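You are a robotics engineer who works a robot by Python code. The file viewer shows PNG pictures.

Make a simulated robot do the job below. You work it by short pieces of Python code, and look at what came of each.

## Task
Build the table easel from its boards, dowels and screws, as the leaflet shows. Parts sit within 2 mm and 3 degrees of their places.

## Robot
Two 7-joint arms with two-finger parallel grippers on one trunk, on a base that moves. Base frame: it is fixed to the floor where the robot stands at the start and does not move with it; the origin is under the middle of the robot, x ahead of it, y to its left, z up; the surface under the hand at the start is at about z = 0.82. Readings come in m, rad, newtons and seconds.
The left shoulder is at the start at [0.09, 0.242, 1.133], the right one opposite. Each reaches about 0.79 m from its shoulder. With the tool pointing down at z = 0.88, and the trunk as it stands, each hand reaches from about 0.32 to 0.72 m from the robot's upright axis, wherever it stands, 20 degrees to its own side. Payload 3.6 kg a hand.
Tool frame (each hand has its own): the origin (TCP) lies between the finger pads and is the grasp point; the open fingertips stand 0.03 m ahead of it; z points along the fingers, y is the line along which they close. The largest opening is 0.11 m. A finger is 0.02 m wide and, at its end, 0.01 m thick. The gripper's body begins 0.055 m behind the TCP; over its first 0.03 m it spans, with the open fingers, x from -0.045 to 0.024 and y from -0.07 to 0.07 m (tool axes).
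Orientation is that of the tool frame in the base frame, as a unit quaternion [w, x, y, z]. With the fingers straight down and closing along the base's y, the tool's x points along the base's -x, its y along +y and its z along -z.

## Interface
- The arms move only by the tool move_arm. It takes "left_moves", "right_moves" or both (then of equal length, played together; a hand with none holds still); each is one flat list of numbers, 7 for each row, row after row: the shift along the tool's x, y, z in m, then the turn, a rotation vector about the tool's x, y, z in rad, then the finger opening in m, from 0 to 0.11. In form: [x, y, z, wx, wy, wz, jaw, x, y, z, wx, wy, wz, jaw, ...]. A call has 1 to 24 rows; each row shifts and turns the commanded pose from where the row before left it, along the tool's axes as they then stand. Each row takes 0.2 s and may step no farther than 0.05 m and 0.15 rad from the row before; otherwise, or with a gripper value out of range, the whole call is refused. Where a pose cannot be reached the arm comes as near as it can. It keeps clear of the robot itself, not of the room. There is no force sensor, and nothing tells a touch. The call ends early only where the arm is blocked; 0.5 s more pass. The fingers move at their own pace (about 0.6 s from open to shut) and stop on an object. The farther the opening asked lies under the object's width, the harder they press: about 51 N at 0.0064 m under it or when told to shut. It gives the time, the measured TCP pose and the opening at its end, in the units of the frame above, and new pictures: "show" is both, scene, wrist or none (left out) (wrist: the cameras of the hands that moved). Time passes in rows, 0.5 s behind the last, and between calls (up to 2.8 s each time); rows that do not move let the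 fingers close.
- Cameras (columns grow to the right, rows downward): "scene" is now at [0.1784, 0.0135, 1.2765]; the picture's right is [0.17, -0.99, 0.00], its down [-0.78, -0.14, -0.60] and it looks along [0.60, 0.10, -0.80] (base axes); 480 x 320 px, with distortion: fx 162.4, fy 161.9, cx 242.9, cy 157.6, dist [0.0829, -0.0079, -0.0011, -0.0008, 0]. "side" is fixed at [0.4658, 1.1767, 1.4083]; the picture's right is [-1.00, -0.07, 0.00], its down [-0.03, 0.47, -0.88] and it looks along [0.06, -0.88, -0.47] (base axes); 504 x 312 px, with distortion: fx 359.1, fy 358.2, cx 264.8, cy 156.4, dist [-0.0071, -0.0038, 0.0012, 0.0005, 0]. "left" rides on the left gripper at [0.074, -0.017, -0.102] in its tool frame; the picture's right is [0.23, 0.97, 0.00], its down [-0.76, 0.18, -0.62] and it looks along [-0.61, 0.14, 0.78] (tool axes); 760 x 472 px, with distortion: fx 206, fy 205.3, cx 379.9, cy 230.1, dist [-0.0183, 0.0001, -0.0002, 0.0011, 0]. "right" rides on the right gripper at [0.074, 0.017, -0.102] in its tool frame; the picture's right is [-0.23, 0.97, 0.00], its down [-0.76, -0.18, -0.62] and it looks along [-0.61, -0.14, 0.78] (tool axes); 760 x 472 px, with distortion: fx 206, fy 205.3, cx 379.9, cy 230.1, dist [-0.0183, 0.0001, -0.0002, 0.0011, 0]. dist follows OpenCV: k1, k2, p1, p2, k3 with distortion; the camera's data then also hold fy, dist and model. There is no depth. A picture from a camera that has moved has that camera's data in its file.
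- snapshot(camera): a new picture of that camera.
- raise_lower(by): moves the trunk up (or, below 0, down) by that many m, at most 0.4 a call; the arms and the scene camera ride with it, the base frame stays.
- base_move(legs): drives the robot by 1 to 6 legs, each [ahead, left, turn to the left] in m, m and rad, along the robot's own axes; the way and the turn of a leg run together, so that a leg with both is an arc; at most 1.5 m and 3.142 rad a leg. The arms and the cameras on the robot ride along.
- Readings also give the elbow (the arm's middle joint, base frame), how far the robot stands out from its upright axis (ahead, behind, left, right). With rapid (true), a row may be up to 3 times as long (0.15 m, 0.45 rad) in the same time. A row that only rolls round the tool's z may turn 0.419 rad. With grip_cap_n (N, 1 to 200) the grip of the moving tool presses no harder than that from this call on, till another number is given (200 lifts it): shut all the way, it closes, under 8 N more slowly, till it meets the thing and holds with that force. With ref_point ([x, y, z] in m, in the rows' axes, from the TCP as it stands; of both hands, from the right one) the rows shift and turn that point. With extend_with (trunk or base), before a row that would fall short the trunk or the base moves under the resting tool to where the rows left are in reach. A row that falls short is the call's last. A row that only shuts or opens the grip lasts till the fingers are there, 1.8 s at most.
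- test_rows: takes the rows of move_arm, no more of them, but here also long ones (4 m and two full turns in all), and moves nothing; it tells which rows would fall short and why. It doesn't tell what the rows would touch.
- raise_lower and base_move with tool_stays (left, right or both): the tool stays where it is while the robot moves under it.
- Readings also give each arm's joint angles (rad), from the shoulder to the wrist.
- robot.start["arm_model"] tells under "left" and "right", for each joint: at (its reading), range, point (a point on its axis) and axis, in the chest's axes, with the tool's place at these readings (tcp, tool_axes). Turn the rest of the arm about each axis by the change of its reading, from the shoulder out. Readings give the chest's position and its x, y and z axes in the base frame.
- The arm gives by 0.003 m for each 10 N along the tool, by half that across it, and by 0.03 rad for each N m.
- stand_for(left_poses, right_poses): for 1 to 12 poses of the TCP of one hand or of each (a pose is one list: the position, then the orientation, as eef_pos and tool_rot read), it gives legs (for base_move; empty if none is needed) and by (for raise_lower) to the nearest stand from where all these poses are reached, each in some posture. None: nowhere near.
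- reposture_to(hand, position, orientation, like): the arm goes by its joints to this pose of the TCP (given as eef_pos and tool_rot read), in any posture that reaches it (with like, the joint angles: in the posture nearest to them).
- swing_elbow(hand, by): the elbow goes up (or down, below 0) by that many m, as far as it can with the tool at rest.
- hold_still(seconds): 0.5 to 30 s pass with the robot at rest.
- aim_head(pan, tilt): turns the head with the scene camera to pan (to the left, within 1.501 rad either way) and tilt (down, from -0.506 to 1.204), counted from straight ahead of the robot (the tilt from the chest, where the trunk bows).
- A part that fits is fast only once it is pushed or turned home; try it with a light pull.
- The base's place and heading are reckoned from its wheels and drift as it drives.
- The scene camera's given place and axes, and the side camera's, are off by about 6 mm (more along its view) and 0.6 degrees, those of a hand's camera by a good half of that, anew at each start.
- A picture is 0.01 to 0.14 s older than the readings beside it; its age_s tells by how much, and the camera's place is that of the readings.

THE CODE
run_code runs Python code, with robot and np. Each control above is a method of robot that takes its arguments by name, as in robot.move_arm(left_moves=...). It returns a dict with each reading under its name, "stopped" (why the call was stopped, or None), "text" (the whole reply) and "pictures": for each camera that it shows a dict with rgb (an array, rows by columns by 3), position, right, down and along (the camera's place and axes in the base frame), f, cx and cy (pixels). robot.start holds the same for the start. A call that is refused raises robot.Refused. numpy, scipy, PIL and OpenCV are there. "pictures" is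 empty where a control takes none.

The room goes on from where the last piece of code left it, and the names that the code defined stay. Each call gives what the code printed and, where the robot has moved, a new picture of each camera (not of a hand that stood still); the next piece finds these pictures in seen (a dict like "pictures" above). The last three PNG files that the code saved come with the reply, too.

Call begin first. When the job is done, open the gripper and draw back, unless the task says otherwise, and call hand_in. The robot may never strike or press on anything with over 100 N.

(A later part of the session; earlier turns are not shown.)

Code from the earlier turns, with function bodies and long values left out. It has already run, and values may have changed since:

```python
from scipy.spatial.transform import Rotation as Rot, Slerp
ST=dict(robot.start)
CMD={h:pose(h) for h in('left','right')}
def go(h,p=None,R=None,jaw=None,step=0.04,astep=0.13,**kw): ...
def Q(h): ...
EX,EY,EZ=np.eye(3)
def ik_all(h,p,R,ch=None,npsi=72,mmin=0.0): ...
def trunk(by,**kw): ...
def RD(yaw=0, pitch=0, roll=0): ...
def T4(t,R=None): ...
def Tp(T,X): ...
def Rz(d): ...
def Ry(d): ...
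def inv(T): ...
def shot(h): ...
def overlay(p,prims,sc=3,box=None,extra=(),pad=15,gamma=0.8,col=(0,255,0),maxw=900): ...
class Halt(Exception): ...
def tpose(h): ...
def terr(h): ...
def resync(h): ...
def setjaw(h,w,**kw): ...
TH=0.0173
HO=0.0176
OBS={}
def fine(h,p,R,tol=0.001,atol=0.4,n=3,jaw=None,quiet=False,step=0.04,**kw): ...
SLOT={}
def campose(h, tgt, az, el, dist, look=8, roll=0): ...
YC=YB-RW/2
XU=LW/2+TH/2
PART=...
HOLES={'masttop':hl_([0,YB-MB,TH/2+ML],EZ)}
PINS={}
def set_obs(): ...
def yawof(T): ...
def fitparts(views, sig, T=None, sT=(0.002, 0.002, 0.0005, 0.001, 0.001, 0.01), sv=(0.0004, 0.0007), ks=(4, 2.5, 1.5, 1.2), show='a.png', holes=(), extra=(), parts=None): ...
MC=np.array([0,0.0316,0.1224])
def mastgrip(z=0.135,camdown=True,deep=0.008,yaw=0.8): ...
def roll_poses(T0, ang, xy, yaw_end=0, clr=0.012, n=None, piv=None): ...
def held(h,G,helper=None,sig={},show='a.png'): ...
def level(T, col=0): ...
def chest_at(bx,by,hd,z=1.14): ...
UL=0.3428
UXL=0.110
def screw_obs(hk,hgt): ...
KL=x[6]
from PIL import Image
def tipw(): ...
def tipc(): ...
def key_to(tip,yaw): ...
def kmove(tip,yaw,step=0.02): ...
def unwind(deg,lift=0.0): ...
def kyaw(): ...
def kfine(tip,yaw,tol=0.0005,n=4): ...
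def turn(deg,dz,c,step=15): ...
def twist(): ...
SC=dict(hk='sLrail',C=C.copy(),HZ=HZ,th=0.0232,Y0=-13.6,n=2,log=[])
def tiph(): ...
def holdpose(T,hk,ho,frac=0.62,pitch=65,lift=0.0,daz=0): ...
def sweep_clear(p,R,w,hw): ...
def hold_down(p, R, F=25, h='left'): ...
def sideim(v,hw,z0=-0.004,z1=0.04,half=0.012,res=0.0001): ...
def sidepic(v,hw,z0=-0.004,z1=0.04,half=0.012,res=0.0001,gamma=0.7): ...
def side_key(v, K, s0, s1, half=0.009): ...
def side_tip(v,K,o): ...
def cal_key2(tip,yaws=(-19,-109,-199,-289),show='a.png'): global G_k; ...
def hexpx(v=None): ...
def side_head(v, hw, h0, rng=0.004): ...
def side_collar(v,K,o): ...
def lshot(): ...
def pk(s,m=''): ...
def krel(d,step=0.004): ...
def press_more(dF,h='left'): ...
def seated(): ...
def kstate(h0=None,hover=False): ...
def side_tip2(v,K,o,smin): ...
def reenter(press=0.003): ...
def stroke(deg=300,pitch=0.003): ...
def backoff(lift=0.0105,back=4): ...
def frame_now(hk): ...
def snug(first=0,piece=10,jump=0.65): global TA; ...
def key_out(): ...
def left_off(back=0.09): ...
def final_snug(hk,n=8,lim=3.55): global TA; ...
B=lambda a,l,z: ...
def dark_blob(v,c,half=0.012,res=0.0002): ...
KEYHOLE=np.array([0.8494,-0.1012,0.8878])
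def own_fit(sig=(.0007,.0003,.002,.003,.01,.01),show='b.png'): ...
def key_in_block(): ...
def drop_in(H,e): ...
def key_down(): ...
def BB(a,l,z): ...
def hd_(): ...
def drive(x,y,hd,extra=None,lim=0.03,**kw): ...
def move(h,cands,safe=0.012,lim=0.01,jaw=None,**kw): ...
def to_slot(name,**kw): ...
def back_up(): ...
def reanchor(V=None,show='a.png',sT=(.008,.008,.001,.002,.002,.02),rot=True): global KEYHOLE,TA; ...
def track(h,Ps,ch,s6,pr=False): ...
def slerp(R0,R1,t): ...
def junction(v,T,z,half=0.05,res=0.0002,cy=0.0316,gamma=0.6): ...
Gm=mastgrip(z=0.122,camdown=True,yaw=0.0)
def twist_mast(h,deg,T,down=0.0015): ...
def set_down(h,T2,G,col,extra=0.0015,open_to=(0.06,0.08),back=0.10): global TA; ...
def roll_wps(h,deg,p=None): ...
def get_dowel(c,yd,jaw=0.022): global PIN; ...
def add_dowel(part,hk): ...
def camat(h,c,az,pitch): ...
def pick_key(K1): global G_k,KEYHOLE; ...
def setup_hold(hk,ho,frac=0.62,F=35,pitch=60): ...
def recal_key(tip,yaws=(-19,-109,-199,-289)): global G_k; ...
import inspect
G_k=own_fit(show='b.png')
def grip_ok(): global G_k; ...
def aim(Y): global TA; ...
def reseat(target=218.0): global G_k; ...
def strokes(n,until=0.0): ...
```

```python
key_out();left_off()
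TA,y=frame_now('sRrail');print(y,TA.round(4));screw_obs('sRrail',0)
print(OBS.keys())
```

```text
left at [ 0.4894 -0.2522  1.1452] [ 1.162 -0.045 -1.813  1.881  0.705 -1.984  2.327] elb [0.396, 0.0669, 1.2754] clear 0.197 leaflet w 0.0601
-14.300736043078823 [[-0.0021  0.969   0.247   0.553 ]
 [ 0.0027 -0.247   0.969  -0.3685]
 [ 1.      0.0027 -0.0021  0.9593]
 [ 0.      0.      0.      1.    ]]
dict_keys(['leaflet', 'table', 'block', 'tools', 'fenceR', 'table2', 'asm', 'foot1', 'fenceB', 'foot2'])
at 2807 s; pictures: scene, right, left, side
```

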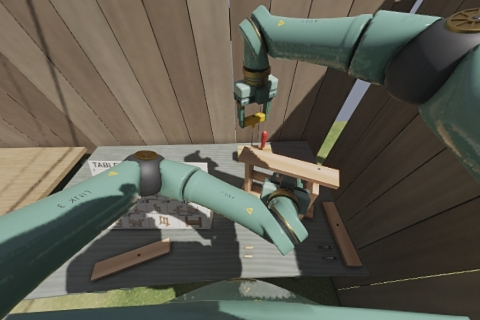

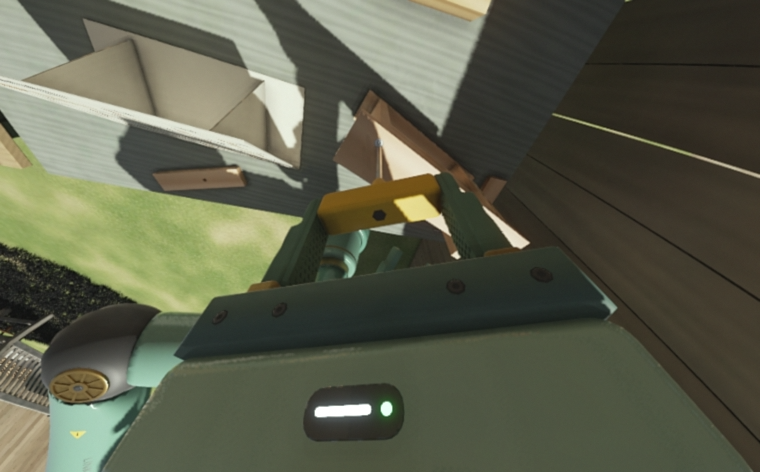

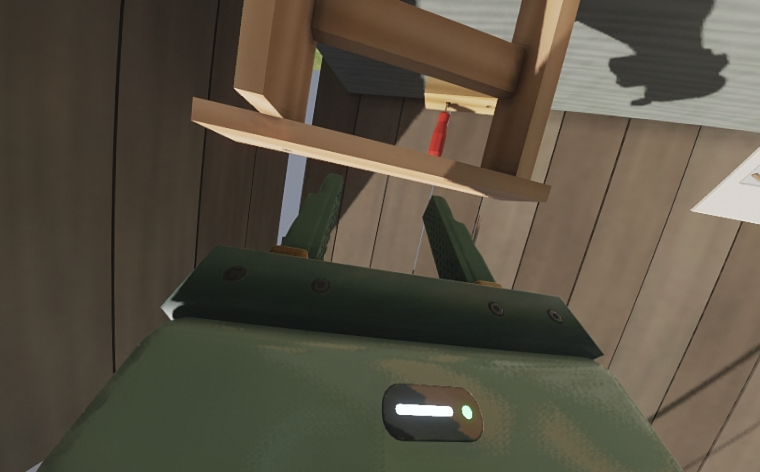

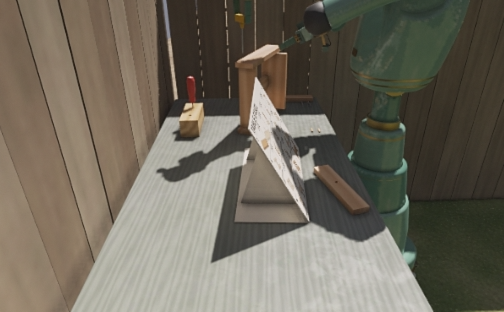

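View leaflet.png

```text
The path leaflet.png is not an absolute path, it should start with `/`. Maybe you meant /leaflet.png?
```

```python
import os
print(os.getcwd(),[f for f in os.listdir('.') if f.endswith('png')])
im=Image.open('leaflet.png');print(im.size);im.save('a.png')
```

```text
/workdir/runs/start0 ['leaflet.png', 'a.png', 'c.png', 'b.png']
(1501, 1067)
at 2807 s; pictures: a.png
```

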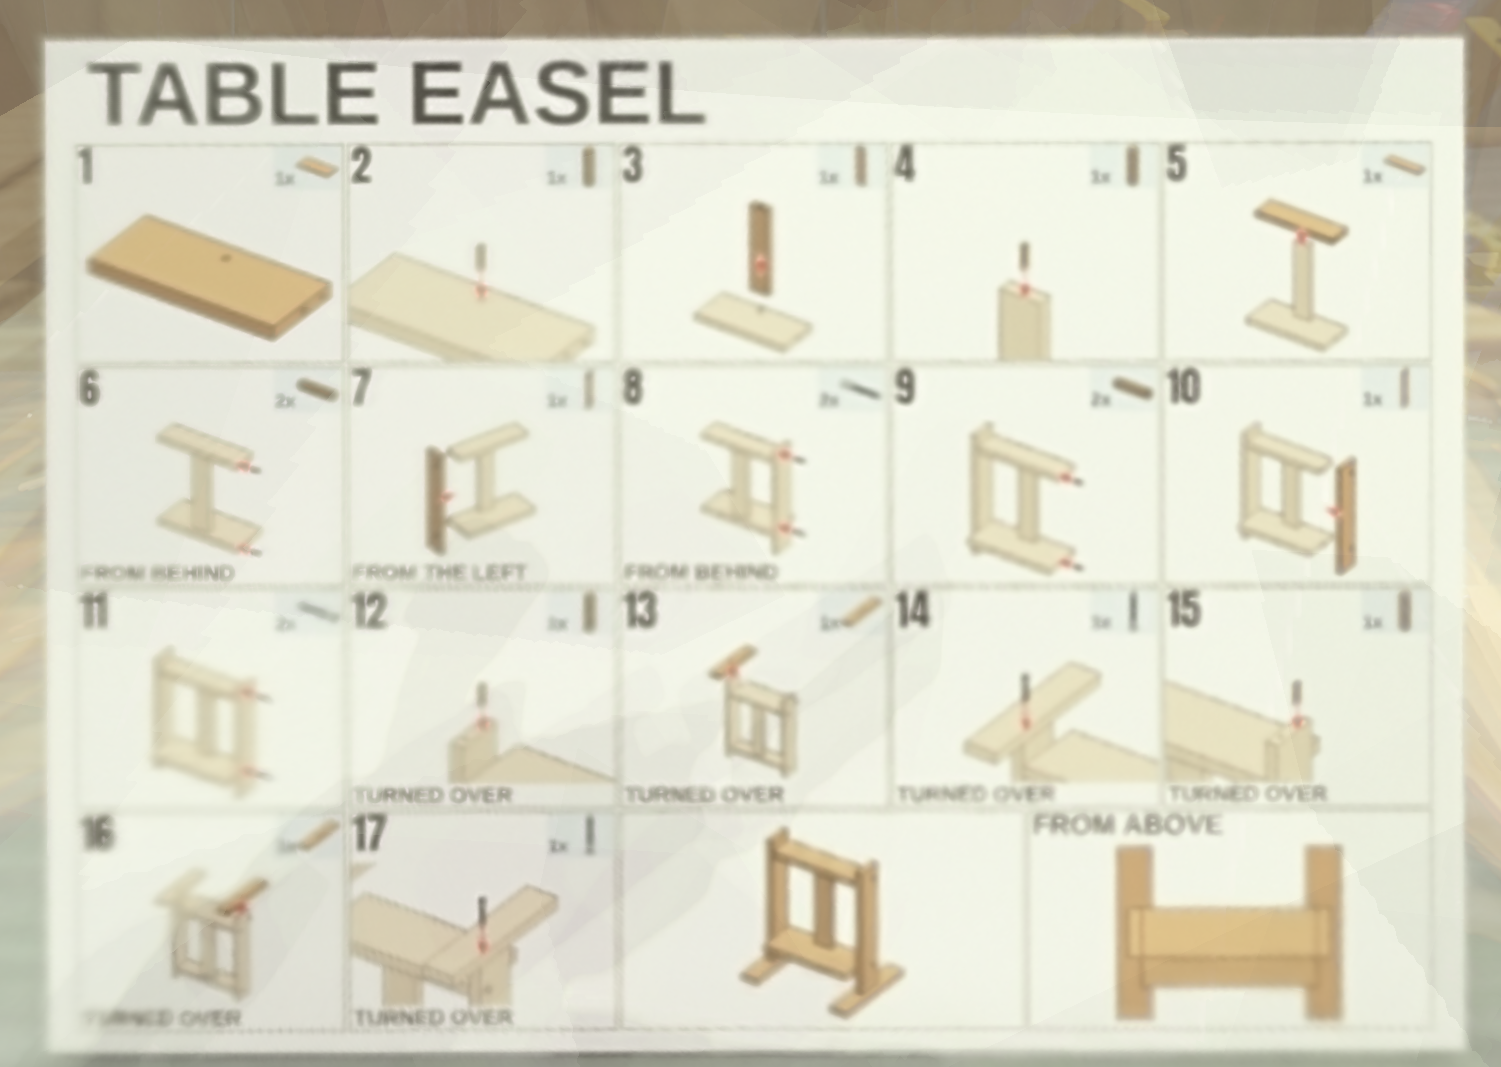

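```python
set_obs();TA=level(TA,0);set_obs()
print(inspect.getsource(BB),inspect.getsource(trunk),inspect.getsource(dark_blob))
try:
    krel([0,0,0.07],0.03);unwind(-122-kyaw());resync('right')
    move('right',[[key_to(BB(0.45,-0.38,1.20),-122)]])
    move('left',[[(CMD['left'][0]+[-0.03,0.03,0.08],None),(BB(0.36,0.12,1.33),RD(hd_()-30,50))]])
    print(Q('left'),Q('right'),tipw())
except Halt as e: print('HALT',e)
```

```text
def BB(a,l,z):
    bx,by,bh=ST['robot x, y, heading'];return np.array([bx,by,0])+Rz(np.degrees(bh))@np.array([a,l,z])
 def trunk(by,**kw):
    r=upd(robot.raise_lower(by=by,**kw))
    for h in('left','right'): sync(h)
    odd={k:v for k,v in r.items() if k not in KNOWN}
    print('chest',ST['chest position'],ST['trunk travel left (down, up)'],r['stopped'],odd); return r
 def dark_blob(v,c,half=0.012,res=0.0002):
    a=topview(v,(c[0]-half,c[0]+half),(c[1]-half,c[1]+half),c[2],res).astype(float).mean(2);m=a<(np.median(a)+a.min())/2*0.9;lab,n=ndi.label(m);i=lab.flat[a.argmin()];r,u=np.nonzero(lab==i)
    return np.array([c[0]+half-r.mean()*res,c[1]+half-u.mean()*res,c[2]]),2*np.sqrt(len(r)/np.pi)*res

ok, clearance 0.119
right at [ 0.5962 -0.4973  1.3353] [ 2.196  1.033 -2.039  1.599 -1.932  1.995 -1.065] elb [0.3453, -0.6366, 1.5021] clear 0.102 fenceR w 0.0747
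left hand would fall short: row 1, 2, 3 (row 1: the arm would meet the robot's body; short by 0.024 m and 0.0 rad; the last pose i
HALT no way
at 2813 s; pictures: scene, right, side
```

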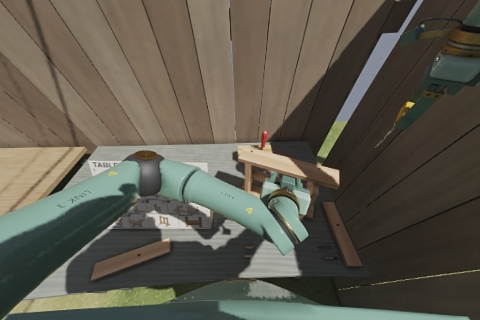

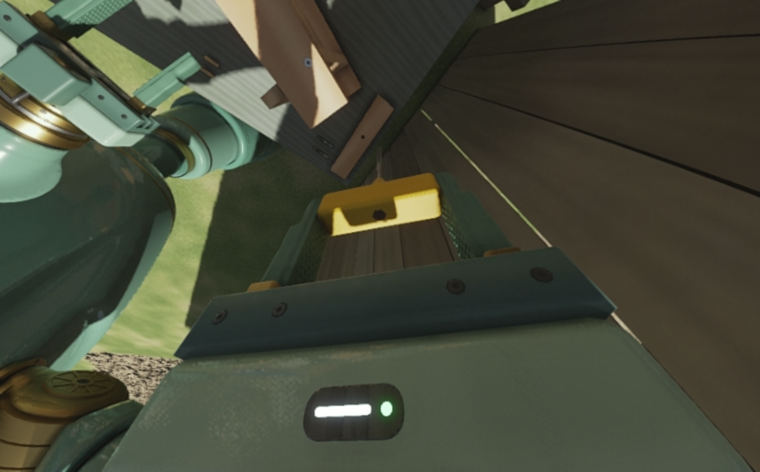

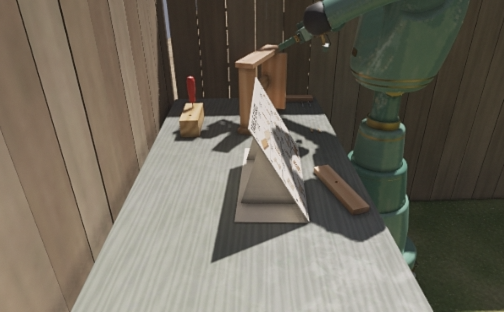

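```python
try:
    move('left',[[(CMD['left'][0]+[0.02,0.03,0.08],None),(BB(0.47,0.10,1.32),RD(hd_()-30,50))],[(CMD['left'][0]+[0.04,0.03,0.08],None),(BB(0.5,0.10,1.32),RD(hd_()-25,50))]])
    print(Q('left'),ST['trunk travel left (down, up)'],ST['chest position'])
    drive(0.10,-0.012,46,extra=tipw()[None]);resync('left');resync('right');print(tipw(),kyaw(),ST['robot x, y, heading'])
except Halt as e: print('HALT',e)
```

```text
ok, clearance 0.082
left at [ 0.5692 -0.0175  1.3177] [ 1.539  0.817 -1.403  2.197  1.293 -1.333  1.349] elb [0.3219, 0.3096, 1.4001] clear 0.326 leaflet w 0.0601
[ 1.539  0.817 -1.403  2.197  1.293 -1.333  1.349] [-0.523, 0.24] [0.1185, -0.1634, 1.4083]
  drive clearance 0.098 asm
base [0.1017, -0.0111, 0.829] None {}
[0.6839 0.0683 1.1985] -80.29539623017965 [0.1017, -0.0111, 0.829]
at 2821 s; pictures: scene, right, left, side
```

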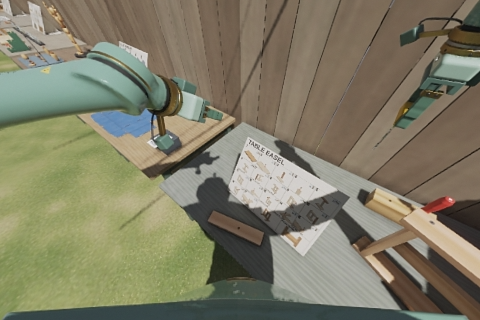

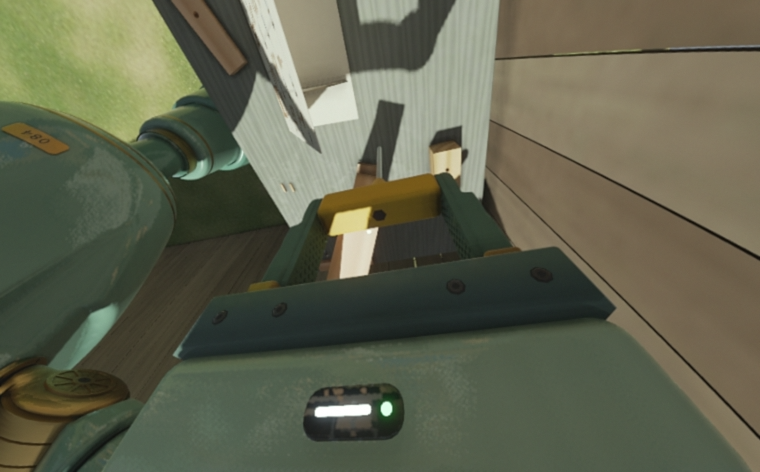

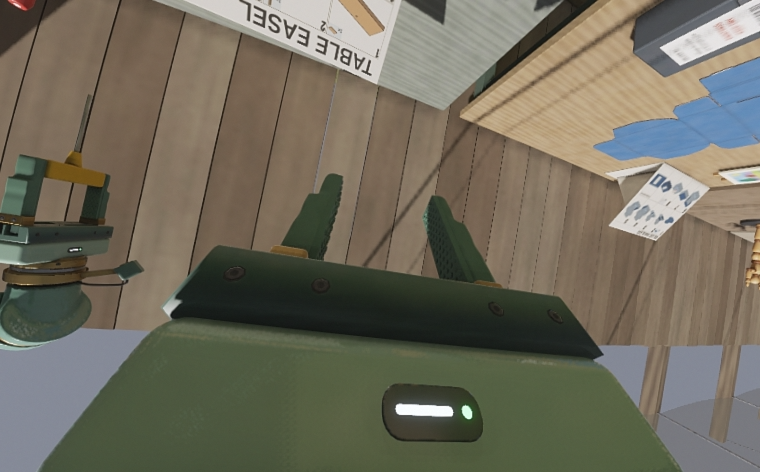

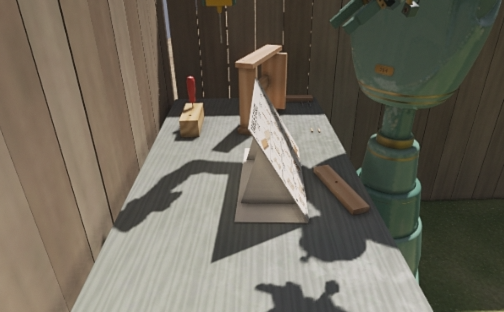

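```python
try:
    move('right',[[key_to([0.80,-0.05,1.19],-82)]])
    trunk(-0.10);resync('left');resync('right')
    move('right',[[key_to(KEYHOLE+[0,0.01,0.14],-82),key_to(KEYHOLE+[0,0,0.04],-82)]],safe=0.003,lim=0.003);resync('right')
    v=shot('right');H,dia=dark_blob(v,KEYHOLE);print(KEYHOLE,H,dia,tipw())
    Image.fromarray(overlay(v,[('hole',H,EZ,0.0044)],sc=10,box=(345,115,415,175))).save('a.png')
except Halt as e: print('HALT',e)
```

```text
ok, clearance 0.195
right at [ 0.7995 -0.0501  1.3281] [ 2.244  1.15  -2.175  1.216 -2.03   2.051 -1.573] elb [0.5849, -0.2424, 1.4857] clear 0.223 fenceB w 0.0747
chest [0.1123, 0.006, 1.309] [-0.422, 0.341] None {}
ok, clearance 0.068
right at [ 0.8599 -0.1017  1.0666] [ 1.669  1.204 -1.847  0.953 -1.923  1.662 -1.642] elb [0.6068, -0.2314, 1.305] clear 0.144 asm w 0.0747
[ 0.8615 -0.0985  0.8878] [ 0.859  -0.093   0.8878] 0.009119649503248513 [ 0.8612 -0.0999  0.9295]
at 2828 s; pictures: scene, right, left, side, a.png
```

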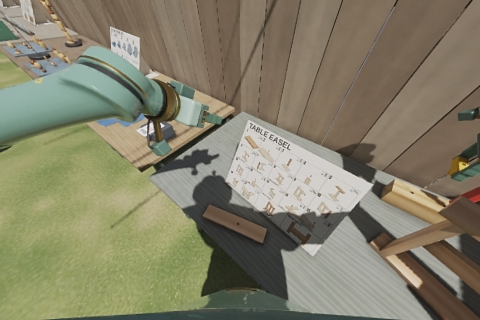

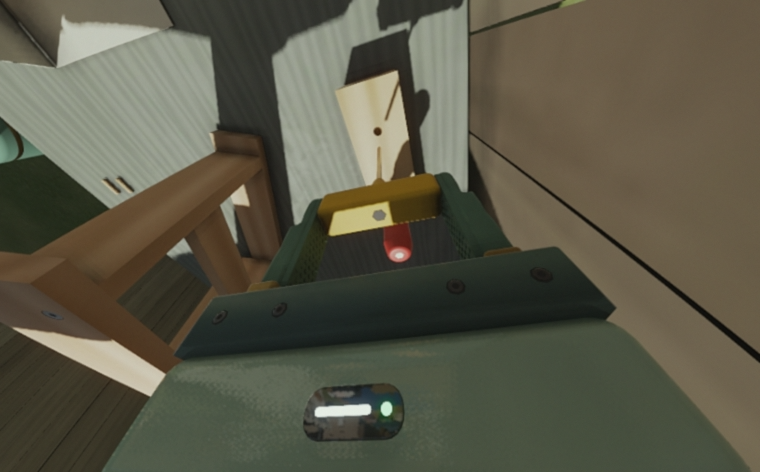

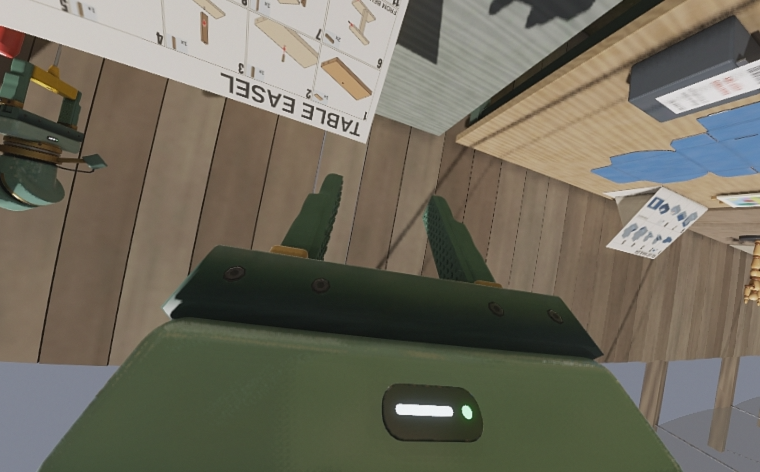

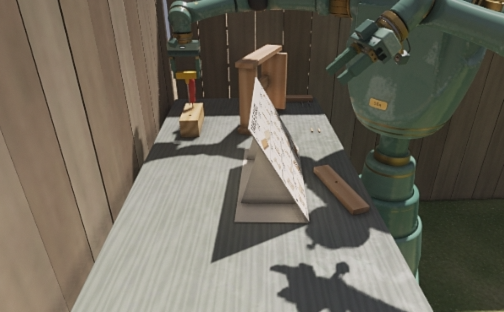

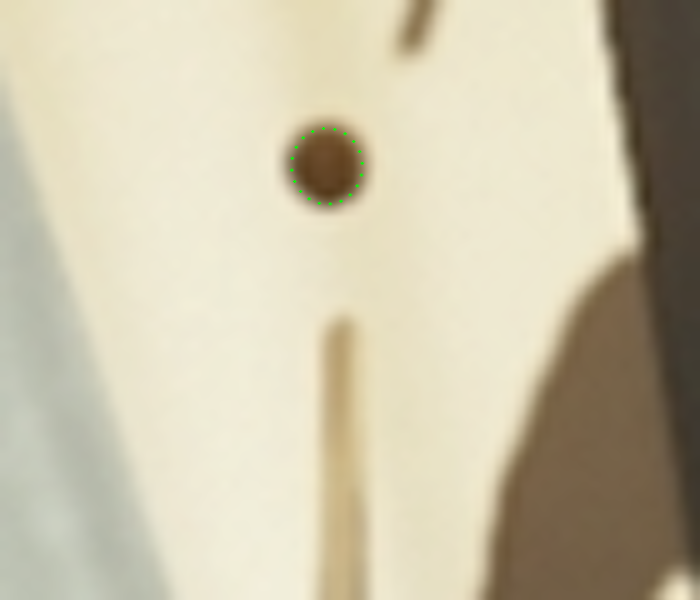

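```python
def key_in_block(bias=(0,0.001,0)):
    H=KEYHOLE.copy();b=np.zeros(3);bs=[]
    for hgt in (0.03,0.02):
        kmove(H+[0,0,hgt]+b,-82);v=shot('right');H,dia=dark_blob(v,H);tip=Tp(T4(*v['T'])@G_k,[0,0,-KL]);bs.append(tipc()-tip+H);b=tipc()-tip;print('hole',H.round(4),'dia %.1f'%(dia*1000),'tip-hole',((tip-H)*1000).round(1))
    A=np.mean(bs,0);b=A-H;A=A+bias;log=[]
    for z in (0.003,-0.002,-0.005,-0.010,-0.018,-0.028,-0.04,-0.05,-0.055,-0.058,-0.061,-0.064):
        kmove(A+[0,0,z],-82,step=0.005);e=tipw()-(tipc()-b);log.append((z,(e*1000).round(1).tolist()))
        if e[2]>0.0022: break
    print(log);return H,z,e
KEYHOLE=H.copy()
KH,z,e=key_in_block();print(tipw(),hexpx())
```

```text
hole [ 0.8587 -0.0931  0.8878] dia 9.1 tip-hole [ 0.4  0.6 29.2]
hole [ 0.8594 -0.0932  0.8878] dia 8.9 tip-hole [-0.1  1.  19.1]
[(0.003, [0.6, -0.6, 0.0]), (-0.002, [0.7, 0.3, 0.5]), (-0.005, [-0.6, -0.6, 0.2]), (-0.01, [-0.2, -0.1, -0.5]), (-0.018, [-1.6, 1.0, -0.5]), (-0.028, [-1.3, 0.5, 1.8]), (-0.04, [-0.7, 1.6, -0.2]), (-0.05, [0.5, -0.9, -1.4]), (-0.055, [-0.6, 0.5, 0.2]), (-0.058, [-0.6, -0.7, -0.5]), (-0.061, [-0.6, -0.3, -0.2]), (-0.064, [-0.4, -0.4, 2.4])]
[ 0.8591 -0.0926  0.8262] [378.7455 215.    ]
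at 2837 s; pictures: scene, right, side
```

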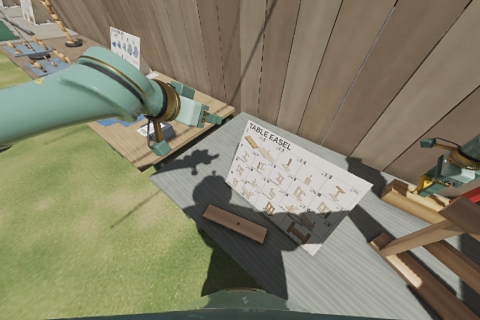

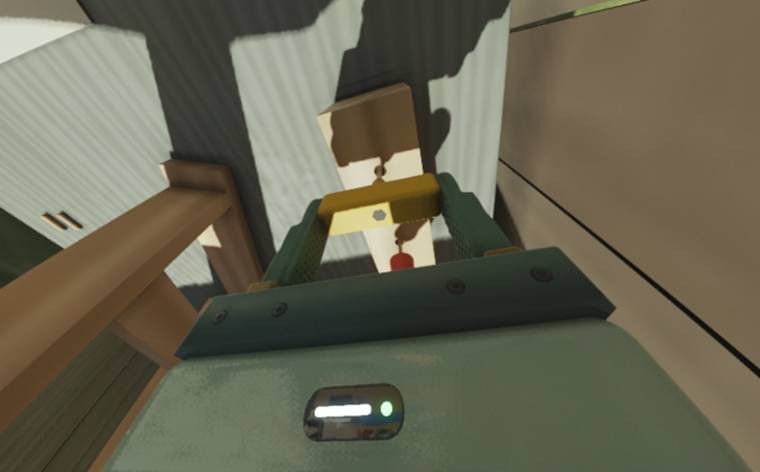

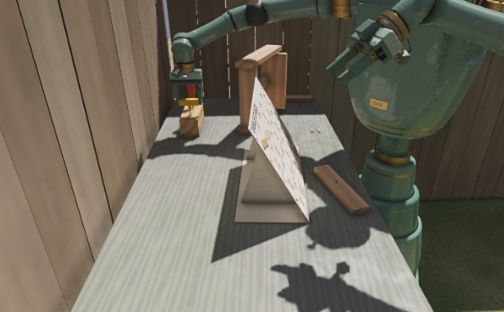

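```python
krel([0,0,0.002]);setjaw('right',0.082);setjaw('right',0.1);krel([0,0,0.06],0.015);krel([0,0,0.06],0.03);KEYHOLE=KH.copy();resync('right')
def com(parts=None):
    m=0;c=0
    for k,v in PART.items():
        for p in v:
            if p[0]=='box': w=np.prod(p[2])*600;m+=w;c=c+w*p[1][:3,3]
    return m,c/m
for k,v in PART.items(): print(k,[(p[0],np.round(p[1][:3,3] if p[0]=='box' else p[1],4).tolist(),np.round(p[2],4).tolist()) for p in v])
print(com(),MC,HOLES.keys(),PINS.keys())
for k in('foot1','foot2','leaflet','block','tools','table'): print(k,[(np.round(m[1][:3,3],3).tolist(),round(yawof(m[1]),1),np.round(m[2],3).tolist()) for m in OBS[k]])
print(SLOT)
```

```text
ledge [('box', [0.0, 0.0, 0.0], [0.2448, 0.1094, 0.0173])]
mast [('box', [0.0, 0.0316, 0.1224], [0.05, 0.0173, 0.2275])]
rail [('box', [0.0, 0.0206, 0.2448], [0.2448, 0.0683, 0.0173])]
uL [('box', [-0.1303, 0.0198, 0.1109], [0.3428, 0.0683, 0.0173])]
uR [('box', [0.1316, 0.0198, 0.1098], [0.3428, 0.0683, 0.0173])]
(np.float64(1.0556713271999998), array([0.0003, 0.016 , 0.1047])) [0.     0.0316 0.1224] dict_keys(['sLledge', 'sLrail', 'sRledge', 'sRrail']) dict_keys([])
foot1 [([0.487, -0.521, 0.829], np.float64(7.5), [0.24, 0.05, 0.017])]
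foot2 [([0.312, 0.265, 0.829], np.float64(-66.3), [0.24, 0.05, 0.017])]
leaflet [([0.492, 0.228, 0.959], np.float64(-85.7), [0.428, 0.306, 0.006]), ([0.513, 0.236, 0.871], np.float64(4.1), [0.15, 0.29, 0.1]), ([0.533, 0.236, 0.971], np.float64(4.1), [0.06, 0.29, 0.12])]
block [([0.864, -0.146, 0.856], np.float64(8.4), [0.07, 0.19, 0.07])]
tools [([0.872, -0.198, 0.96], np.float64(7.5), [0.04, 0.04, 0.125]), ([0.857, -0.106, 0.925], np.float64(7.5), [0.095, 0.03, 0.06])]
table [([0.598, 0.107, 0.801], np.float64(7.5), [0.66, 1.29, 0.04])]
{'s1': array([ 0.3852, -0.4553,  0.    ]), 's2': array([ 0.4179, -0.4509,  0.    ]), 's3': array([ 0.3767, -0.3908,  0.    ]), 's4': array([ 0.4094, -0.3865,  0.    ]), 's5': array([ 0.3682, -0.3264,  0.    ]), 'd1': array([ 0.393 , -0.2626,  0.    ]), 'd0': array([ 0.5767, -0.1569,  0.    ]), 'd2': array([ 0.3603, -0.2669,  0.    ]), 'd3': array([ 0.3556, -0.2146,  0.    ]), 'd4': array([ 0.3872, -0.218 ,  0.    ]), 'd5': array([ 0.3527, -0.1616,  0.    ]), 'd6': array([ 0.3812, -0.1628,  0.    ]), 's6': array([ 0.4009, -0.3221,  0.    ])}
at 2841 s; pictures: scene, right, side
```

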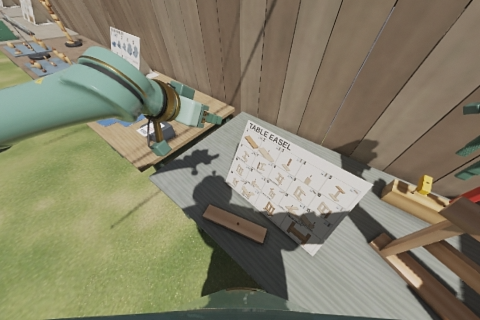

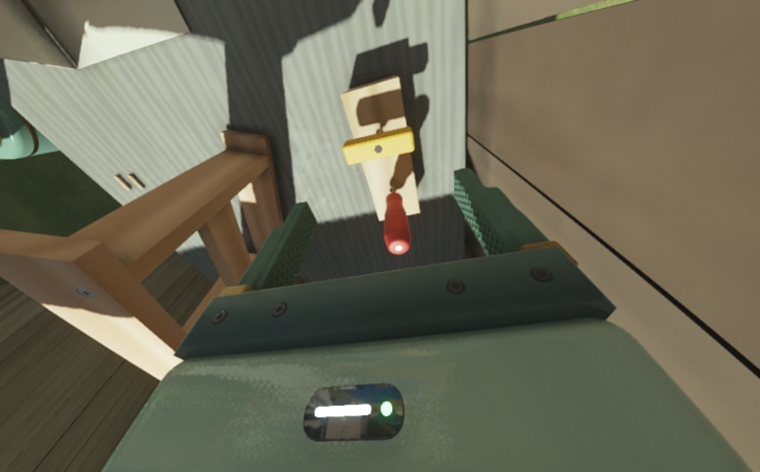

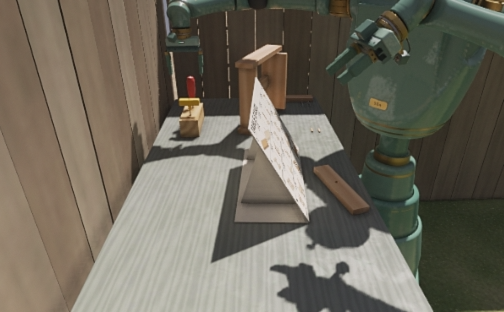

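```python
def Tup(xy,az):
    R=Rz(az)@np.column_stack([EY,EX,-EZ]);return level(T4(np.r_[xy,1.0]-R@MC,R),2)
ZB=UXL-UL/2
def best(h,p,R,ch,s6=None):
    o=[x for x in ik_all(h,p,R,ch,npsi=36) if s6 is None or x[1][5]*s6>0]
    return max(o,key=lambda x:x[0]) if o else None
def case(T,side,base,chz,daz=0,pitch=60):
    ch=chest_at(*base,chz);hw=Tp(T,[side*XU,YC+HO,ZB-TH]);c=Tp(T,[-side*XU,YC,ZB-(TH if side>0 else 0)]);az=np.degrees(np.arctan2(T[1,1],T[0,1]));R=RD(az+daz,pitch);p=c-R@np.array([0.008,0,0.03])
    bl=best('left',p,R,ch,-1);pr,Rr=key_to(hw+[0,0,0.015],-160);br=best('right',pr,Rr,ch,1)
    if bl is None or br is None: return bl is not None,br is not None
    SL=ch[0]+ch[1]@np.array([0.0194,0.2417,0]);SR=ch[0]+ch[1]@np.array([0.0194,-0.2417,0]);t=np.linspace(0,1,8)[:,None];WL=p-0.19*R[:,2];WR=pr-0.19*Rr[:,2]
    XL=np.vstack([SL+t*(bl[2]-SL),bl[2]+t*(WL-bl[2]),WL+t*(p-WL)]);XR=np.vstack([SR+t*(br[2]-SR),br[2]+t*(WR-br[2]),WR+t*(pr-WR)])
    return 'mL %.2f mR %.2f reachL %.3f reachR %.3f gap %.3f'%(bl[0],br[0],np.linalg.norm(WL-SL),np.linalg.norm(WR-SR),np.linalg.norm(XL[:,None]-XR[None],axis=2).min()-0.116),bl[1].round(1),br[1].round(1)
for xy,az in(((0.61,-0.257),-14),((0.57,-0.257),-14),((0.57,-0.257),0),((0.58,-0.257),6)):
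    T=Tup(xy,az)
    for base in((0.112,-0.166,6),(0.11,-0.22,0),(0.12,-0.25,6)):
        for daz in(0,15):
            print(xy,az,base,daz,case(T,1,base,1.47,daz))
```

```text
(0.61, -0.257) -14 (0.112, -0.166, 6) 0 (False, True)
(0.61, -0.257) -14 (0.112, -0.166, 6) 15 (False, True)
(0.61, -0.257) -14 (0.11, -0.22, 0) 0 (True, False)
(0.61, -0.257) -14 (0.11, -0.22, 0) 15 (True, False)
(0.61, -0.257) -14 (0.12, -0.25, 6) 0 ('mL 0.28 mR 0.03 reachL 0.460 reachR 0.602 gap 0.080', array([ 0.9, -0.1, -1.5,  1.6,  0.4, -1.7,  1.8]), array([ 1.7, -0.4, -1.6,  0.3, -2.2,  2. , -0.2]))
(0.61, -0.257) -14 (0.12, -0.25, 6) 15 ('mL 0.12 mR 0.03 reachL 0.493 reachR 0.602 gap 0.079', array([ 1. , -0.3, -1.6,  1.4,  0.6, -2. ,  2.2]), array([ 1.7, -0.4, -1.6,  0.3, -2.2,  2. , -0.2]))
(0.57, -0.257) -14 (0.112, -0.166, 6) 0 ('mL 0.01 mR 0.54 reachL 0.508 reachR 0.529 gap 0.090', array([ 0.9, -0.4, -1.6,  1.3,  0.4, -1.7,  1.9]), array([ 1.7,  0.1, -1.6,  1.2, -2. ,  1.9,  0.2]))
(0.57, -0.257) -14 (0.112, -0.166, 6) 15 (False, True)
(0.57, -0.257) -14 (0.11, -0.22, 0) 0 ('mL 0.27 mR 0.15 reachL 0.452 reachR 0.582 gap 0.087', array([ 0.9, -0.1, -1.5,  1.6,  0.4, -1.9,  2. ]), array([ 1.7, -0.3, -1.6,  0.7, -2.1,  2. , -0. ]))
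(0.57, -0.257) -14 (0.11, -0.22, 0) 15 ('mL 0.11 mR 0.15 reachL 0.489 reachR 0.582 gap 0.081', array([ 0.9, -0.3, -1.6,  1.4,  0.7, -2.2,  2.4]), array([ 1.7, -0.3, -1.6,  0.7, -2.1,  2. , -0. ]))
(0.57, -0.257) -14 (0.12, -0.25, 6) 0 ('mL 0.28 mR 0.24 reachL 0.438 reachR 0.570 gap 0.090', array([ 0.8, -0.1, -1.6,  1.7,  0.4, -1.8,  1.9]), array([ 1.7, -0.2, -1.5,  0.9, -2.2,  2. ,  0.1]))
(0.57, -0.257) -14 (0.12, -0.25, 6) 15 ('mL 0.13 mR 0.24 reachL 0.472 reachR 0.570 gap 0.075', array([ 0.8, -0.3, -1.5,  1.5,  0.5, -2.1,  2.2]), array([ 1.7, -0.2, -1.5,  0.9, -2.2,  2. ,  0.1]))
(0.57, -0.257) 0 (0.112, -0.166, 6) 0 (False, True)
(0.57, -0.257) 0 (0.112, -0.166, 6) 15 (False, True)
(0.57, -0.257) 0 (0.11, -0.22, 0) 0 ('mL 0.10 mR 0.22 reachL 0.506 reachR 0.560 gap 0.088', array([ 1. , -0.3, -1.6,  1.3,  0.6, -2. ,  2.2]), array([ 1.7, -0.2, -1.6,  1. , -2. ,  1.9,  0.2]))
(0.57, -0.257) 0 (0.11, -0.22, 0) 15 (False, True)
(0.57, -0.257) 0 (0.12, -0.25, 6) 0 ('mL 0.11 mR 0.29 reachL 0.491 reachR 0.550 gap 0.078', array([ 0.9, -0.3, -1.6,  1.4,  0.6, -2. ,  2.2]), array([ 1.7, -0.1, -1.5,  1. , -2.2,  2. ,  0.2]))
(0.57, -0.257) 0 (0.12, -0.25, 6) 15 (False, True)
(0.58, -0.257) 6 (0.112, -0.166, 6) 0 (False, True)
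(0.58, -0.257) 6 (0.112, -0.166, 6) 15 (False, True)
(0.58, -0.257) 6 (0.11, -0.22, 0) 0 ('mL 0.02 mR 0.23 reachL 0.534 reachR 0.557 gap 0.092', array([ 1. , -0.4, -1.5,  1.2,  0.6, -2. ,  2.2]), array([ 1.7, -0.2, -1.6,  1. , -2. ,  1.9,  0.2]))
(0.58, -0.257) 6 (0.11, -0.22, 0) 15 (False, True)
(0.58, -0.257) 6 (0.12, -0.25, 6) 0 ('mL 0.04 mR 0.29 reachL 0.519 reachR 0.547 gap 0.077', array([ 0.9, -0.4, -1.6,  1.3,  0.5, -2. ,  2.2]), array([ 1.7, -0.1, -1.5,  1.1, -2.2,  2. ,  0.3]))
(0.58, -0.257) 6 (0.12, -0.25, 6) 15 (False, True)
at 2841 s; pictures: none, as the robot has not moved
```

```python
try:
    move('right',[[(CMD['right'][0]+[-0.02,0.02,0.17],None),(BB(0.46,-0.2,1.28),RD(hd_()-10,20))]])
    drive(0.0,-0.173,-14);resync('left');resync('right');print(Q('left'),Q('right'),tpose('left')[0],tpose('right')[0])
except Halt as e: print('HALT',e)
Gm=mastgrip(z=0.122,camdown=True,yaw=0)
for chz in(1.2,1.26,1.31):
    Ts=roll_poses(TA,90,(0.575,-0.257),0,clr=0.009,n=6);print(Ts[-1][:3,:3].round(2)) if chz==1.2 else 0
    for sg in(90,-90):
        Ts=roll_poses(TA,sg,(0.575,-0.257),0,clr=0.009,n=6)
        if Ts[-1][2,2]<0:
            P0=TA@Gm;Ps=[(P0[:3,3]-0.09*P0[:3,2],P0[:3,:3]),(P0[:3,3],P0[:3,:3])]+[((T@Gm)[:3,3],(T@Gm)[:3,:3]) for T in Ts];print(chz,sg,track('left',Ps,chest_at(0.0,-0.173,-14,chz),-1))
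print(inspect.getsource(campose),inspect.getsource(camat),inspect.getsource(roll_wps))
```

```text
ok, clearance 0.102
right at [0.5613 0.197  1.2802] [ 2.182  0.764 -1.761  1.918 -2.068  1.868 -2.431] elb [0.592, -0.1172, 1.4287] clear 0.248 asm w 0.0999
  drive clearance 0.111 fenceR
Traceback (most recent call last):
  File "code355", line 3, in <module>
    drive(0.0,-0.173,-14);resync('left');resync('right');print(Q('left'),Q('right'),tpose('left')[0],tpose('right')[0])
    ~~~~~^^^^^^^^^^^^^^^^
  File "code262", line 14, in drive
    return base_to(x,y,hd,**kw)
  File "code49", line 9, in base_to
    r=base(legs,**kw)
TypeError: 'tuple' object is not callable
at 2848 s; pictures: scene, right, side
```

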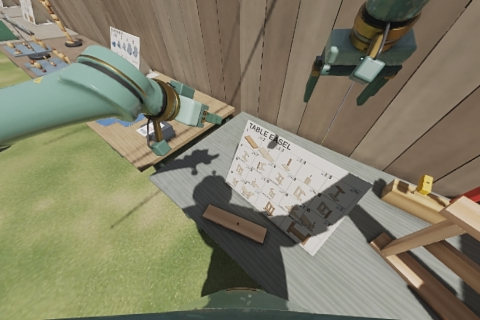

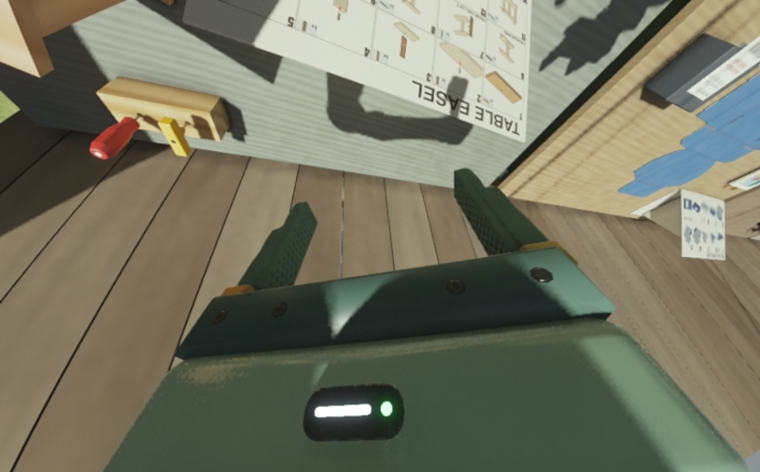

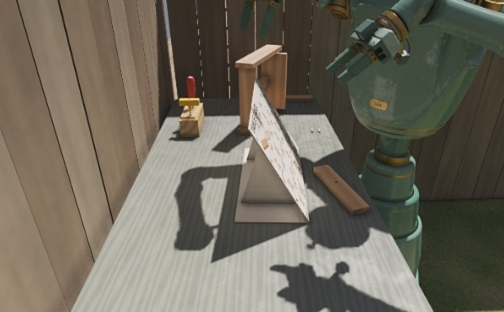

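```python
import linecache,re,ast
DEFS={}
for k in sorted([k for k in linecache.cache if k.startswith('code')],key=lambda s:int(re.sub(r'\D','',s) or 0)):
    try: src=''.join(linecache.cache[k][2]);tree=ast.parse(src)
    except Exception as e: continue
    for n in tree.body:
        if isinstance(n,ast.FunctionDef): DEFS.setdefault(n.name,[]).append((k,ast.get_source_segment(src,n)))
print(len(DEFS),[n for n in DEFS if not callable(globals().get(n))])
print([(n,[k for k,_ in DEFS[n]]) for n in('base','best','case','com','snug','look_key','side_key','strokes','reseat')if n in DEFS])
print(DEFS['base'][-1][1])
```

```text
269 ['base']
[('base', ['code13']), ('best', ['code354']), ('case', ['code354']), ('com', ['code353']), ('snug', ['code242']), ('look_key', ['code196']), ('side_key', ['code225']), ('strokes', ['code343']), ('reseat', ['code337'])]
at 2848 s; pictures: none, as the robot has not moved
```

```python
exec(DEFS['base'][-1][1])
print(DEFS['snug'][-1][1])
try:
    drive(0.0,-0.173,-14);print(Q('left'),Q('right'),tpose('left')[0],tpose('right')[0])
except Halt as e: print('HALT',e)
Gm=mastgrip(z=0.122,camdown=True,yaw=0)
for chz in(1.2,1.26,1.31):
    for sg in(90,-90):
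        Ts=roll_poses(TA,sg,(0.575,-0.257),0,clr=0.009,n=6)
        if Ts[-1][2,2]<0:
            P0=TA@Gm;Ps=[(P0[:3,3]-0.09*P0[:3,2],P0[:3,:3]),(P0[:3,3],P0[:3,:3])]+[((T@Gm)[:3,3],(T@Gm)[:3,:3]) for T in Ts];print(chz,sg,track('left',Ps,chest_at(0.0,-0.173,-14,chz),-1))
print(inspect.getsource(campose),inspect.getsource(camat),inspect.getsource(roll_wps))
```

```text
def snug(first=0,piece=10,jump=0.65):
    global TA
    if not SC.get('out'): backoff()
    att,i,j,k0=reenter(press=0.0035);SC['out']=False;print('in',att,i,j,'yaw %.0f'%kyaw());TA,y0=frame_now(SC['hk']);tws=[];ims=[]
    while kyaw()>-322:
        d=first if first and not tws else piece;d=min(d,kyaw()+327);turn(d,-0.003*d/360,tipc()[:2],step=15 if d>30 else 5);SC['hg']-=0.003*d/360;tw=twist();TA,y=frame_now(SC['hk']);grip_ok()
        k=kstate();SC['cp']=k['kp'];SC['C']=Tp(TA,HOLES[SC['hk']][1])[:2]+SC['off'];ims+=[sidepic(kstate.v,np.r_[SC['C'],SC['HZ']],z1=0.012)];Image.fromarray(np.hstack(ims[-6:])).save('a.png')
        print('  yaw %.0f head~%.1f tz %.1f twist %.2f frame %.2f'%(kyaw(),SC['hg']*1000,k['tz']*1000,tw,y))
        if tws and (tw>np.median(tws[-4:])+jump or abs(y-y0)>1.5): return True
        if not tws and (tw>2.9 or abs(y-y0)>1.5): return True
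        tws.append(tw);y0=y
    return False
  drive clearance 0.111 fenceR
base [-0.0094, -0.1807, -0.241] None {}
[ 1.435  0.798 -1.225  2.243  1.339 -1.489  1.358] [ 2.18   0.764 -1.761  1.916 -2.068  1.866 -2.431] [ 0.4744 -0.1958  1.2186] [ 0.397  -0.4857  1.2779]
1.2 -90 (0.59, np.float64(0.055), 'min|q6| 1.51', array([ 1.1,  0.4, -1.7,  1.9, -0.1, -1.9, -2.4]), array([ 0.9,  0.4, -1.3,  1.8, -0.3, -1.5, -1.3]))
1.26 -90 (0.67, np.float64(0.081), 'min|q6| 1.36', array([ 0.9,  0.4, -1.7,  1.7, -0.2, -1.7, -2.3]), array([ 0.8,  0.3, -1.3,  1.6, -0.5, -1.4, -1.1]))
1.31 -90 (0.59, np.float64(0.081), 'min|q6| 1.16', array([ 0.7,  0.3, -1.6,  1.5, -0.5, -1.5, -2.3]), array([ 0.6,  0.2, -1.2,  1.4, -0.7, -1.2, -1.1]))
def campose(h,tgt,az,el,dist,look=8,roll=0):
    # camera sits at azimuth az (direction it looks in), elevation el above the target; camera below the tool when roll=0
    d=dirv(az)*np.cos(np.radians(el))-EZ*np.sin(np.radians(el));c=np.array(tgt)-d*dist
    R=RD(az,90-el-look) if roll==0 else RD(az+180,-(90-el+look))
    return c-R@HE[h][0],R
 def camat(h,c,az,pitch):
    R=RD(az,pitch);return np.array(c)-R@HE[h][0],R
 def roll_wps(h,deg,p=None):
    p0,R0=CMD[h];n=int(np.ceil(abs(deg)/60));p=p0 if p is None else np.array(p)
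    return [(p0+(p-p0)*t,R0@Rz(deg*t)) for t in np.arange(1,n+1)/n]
at 2852 s; pictures: scene, right, left, side
```

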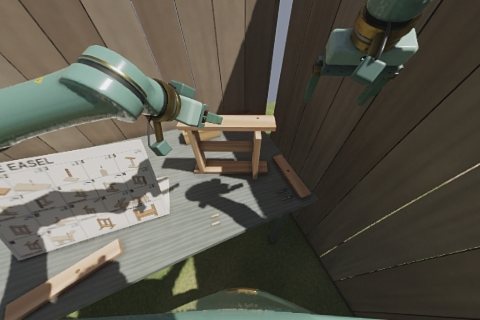

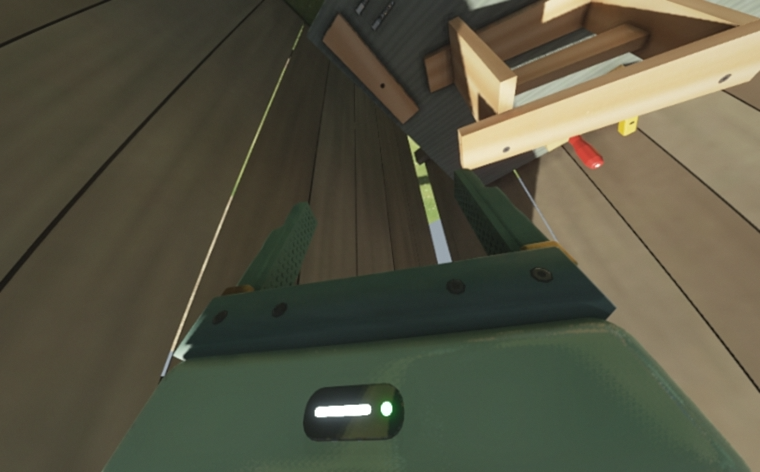

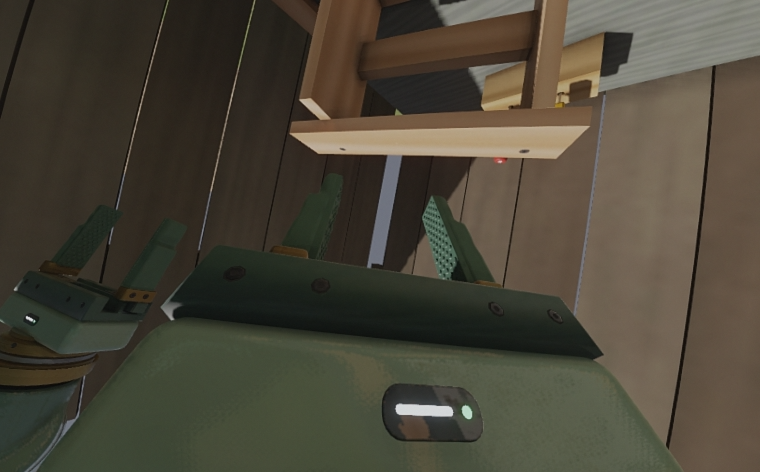

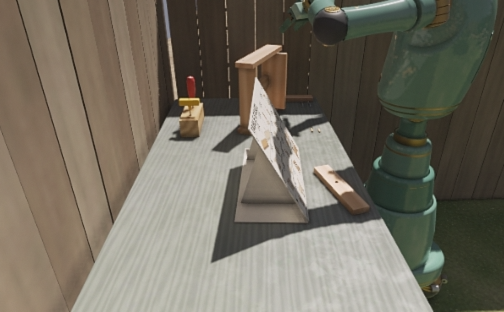

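```python
reanchor()
try:
    trunk(-0.05);resync('left');resync('right')
    P0=TA@Gm;pre=P0[:3,3]-0.10*P0[:3,2];R0=P0[:3,:3];print(pre)
    mid=pre+[-0.02,0.02,0.10]
    wps=[(mid+[0,0,0.05],R0@Rz(-210)@Ry(0)),(mid,R0@Rz(-150)),(mid,R0@Rz(-100)),(mid-[0,0,0.03],R0@Rz(-50)),(pre+[0,0,0.02],R0),(pre,R0)]
    print(np.degrees(Rot.from_matrix(CMD['left'][1].T@wps[0][1]).as_rotvec()))
    move('left',[wps],jaw=0.08);resync('left')
except Halt as e: print('HALT',e)
```

```text
fit: pts [(520, 522), (628, 649)] med px 0.21
  frame [-1.9 -1.6  0.5] [-0.03 -0.02  0.36] sd [0.3 0.4 0.3]
  shift [-1.9 -1.5 -0. ] turn 0.36
chest [0.0219, -0.1866, 1.2603] [-0.371, 0.392] None {}
[ 0.507  -0.2336  0.9601]
[-45.5835 -19.9025  46.1917]
ok, clearance 0.056
left at [ 0.5096 -0.2354  0.9589] [ 1.358  0.222 -2.264  1.707  0.358 -2.14  -1.728] elb [0.3902, 0.0212, 1.1464] clear 0.090 table w 0.08
at 2868 s; pictures: scene, right, left, side, a.png
```

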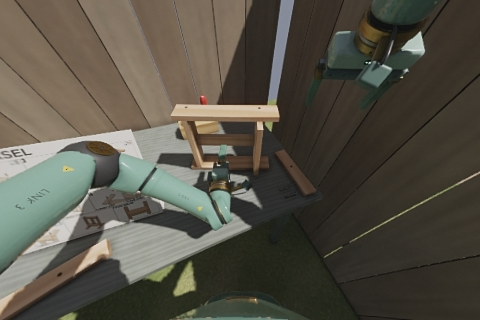

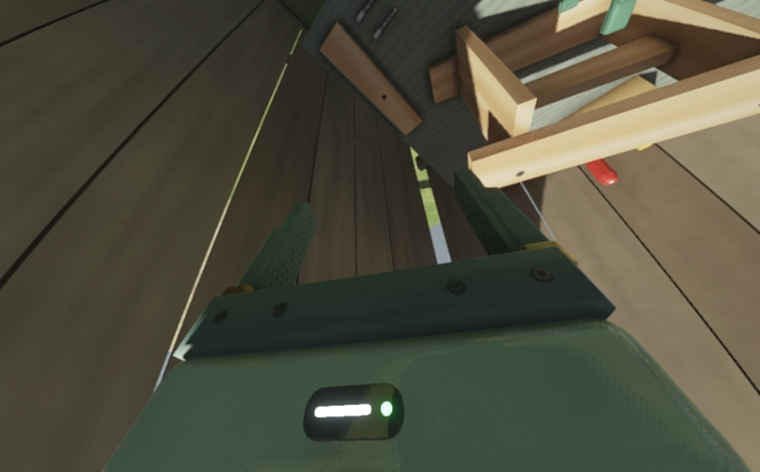

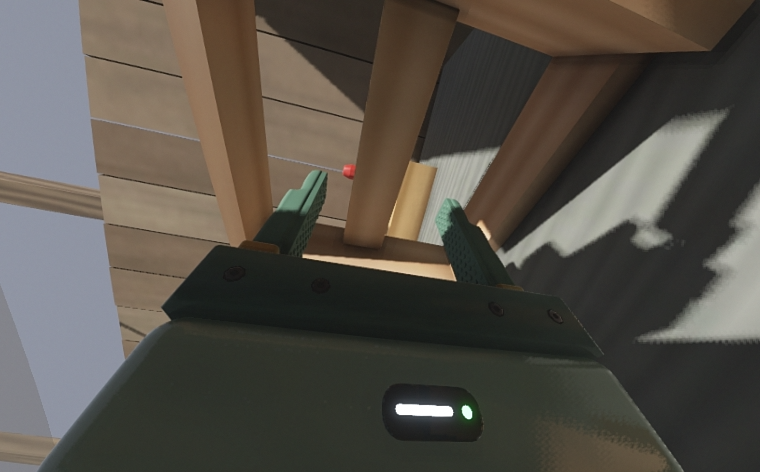

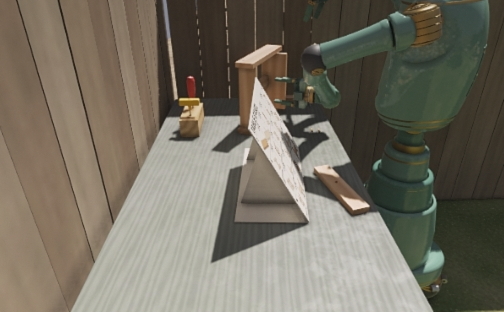

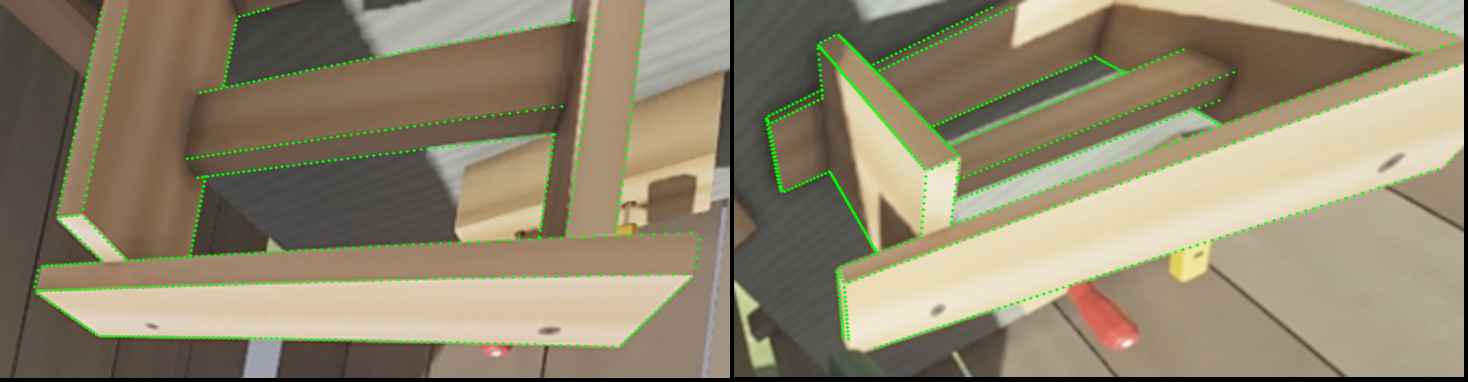

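```python
try:
    move('right',[[(np.array([0.37,-0.56,1.20]),RD(25,35))],[(np.array([0.36,-0.56,1.22]),RD(10,25))]]);resync('right')
    TA=level(fitparts([shot('left'),shot('right')],{},sT=(.003,.003,.001,.002,.002,.01),show='a.png'),0);set_obs()
    P0=TA@Gm;b=CMD['left'][0]-tpose('left')[0]
    go('left',P0[:3,3]-0.05*P0[:3,2],P0[:3,:3],step=0.02,quiet=True,check=False)
    fine('left',P0[:3,3],P0[:3,:3],n=2,tol=0.001);print(((tpose('left')[0]-P0[:3,3])*1000).round(1))
    setjaw('left',0.058);setjaw('left',0.0,grip_cap_n=15);print(ST['left_width'],terr('left'));setjaw('left',0.0,grip_cap_n=200);print(ST['left_width'],terr('left'))
    T2=held('left',inv(T4(*tpose('left')))@TA,helper='right',show='b.png');G=held.G;print((inv(Gm)@inv(G)).round(4))
except Halt as e: print('HALT',e)
```

```text
right hand would fall short: row 6, 7 (row 6: joint 7 at its end (1 is at the shoulder); short by 0.01 m and 0.105 rad; another po
right hand would fall short: row 5 (row 5: joint 7 at its end (1 is at the shoulder); short by 0.006 m and 0.052 rad; another post
HALT no way
at 2868 s; pictures: scene, side
```

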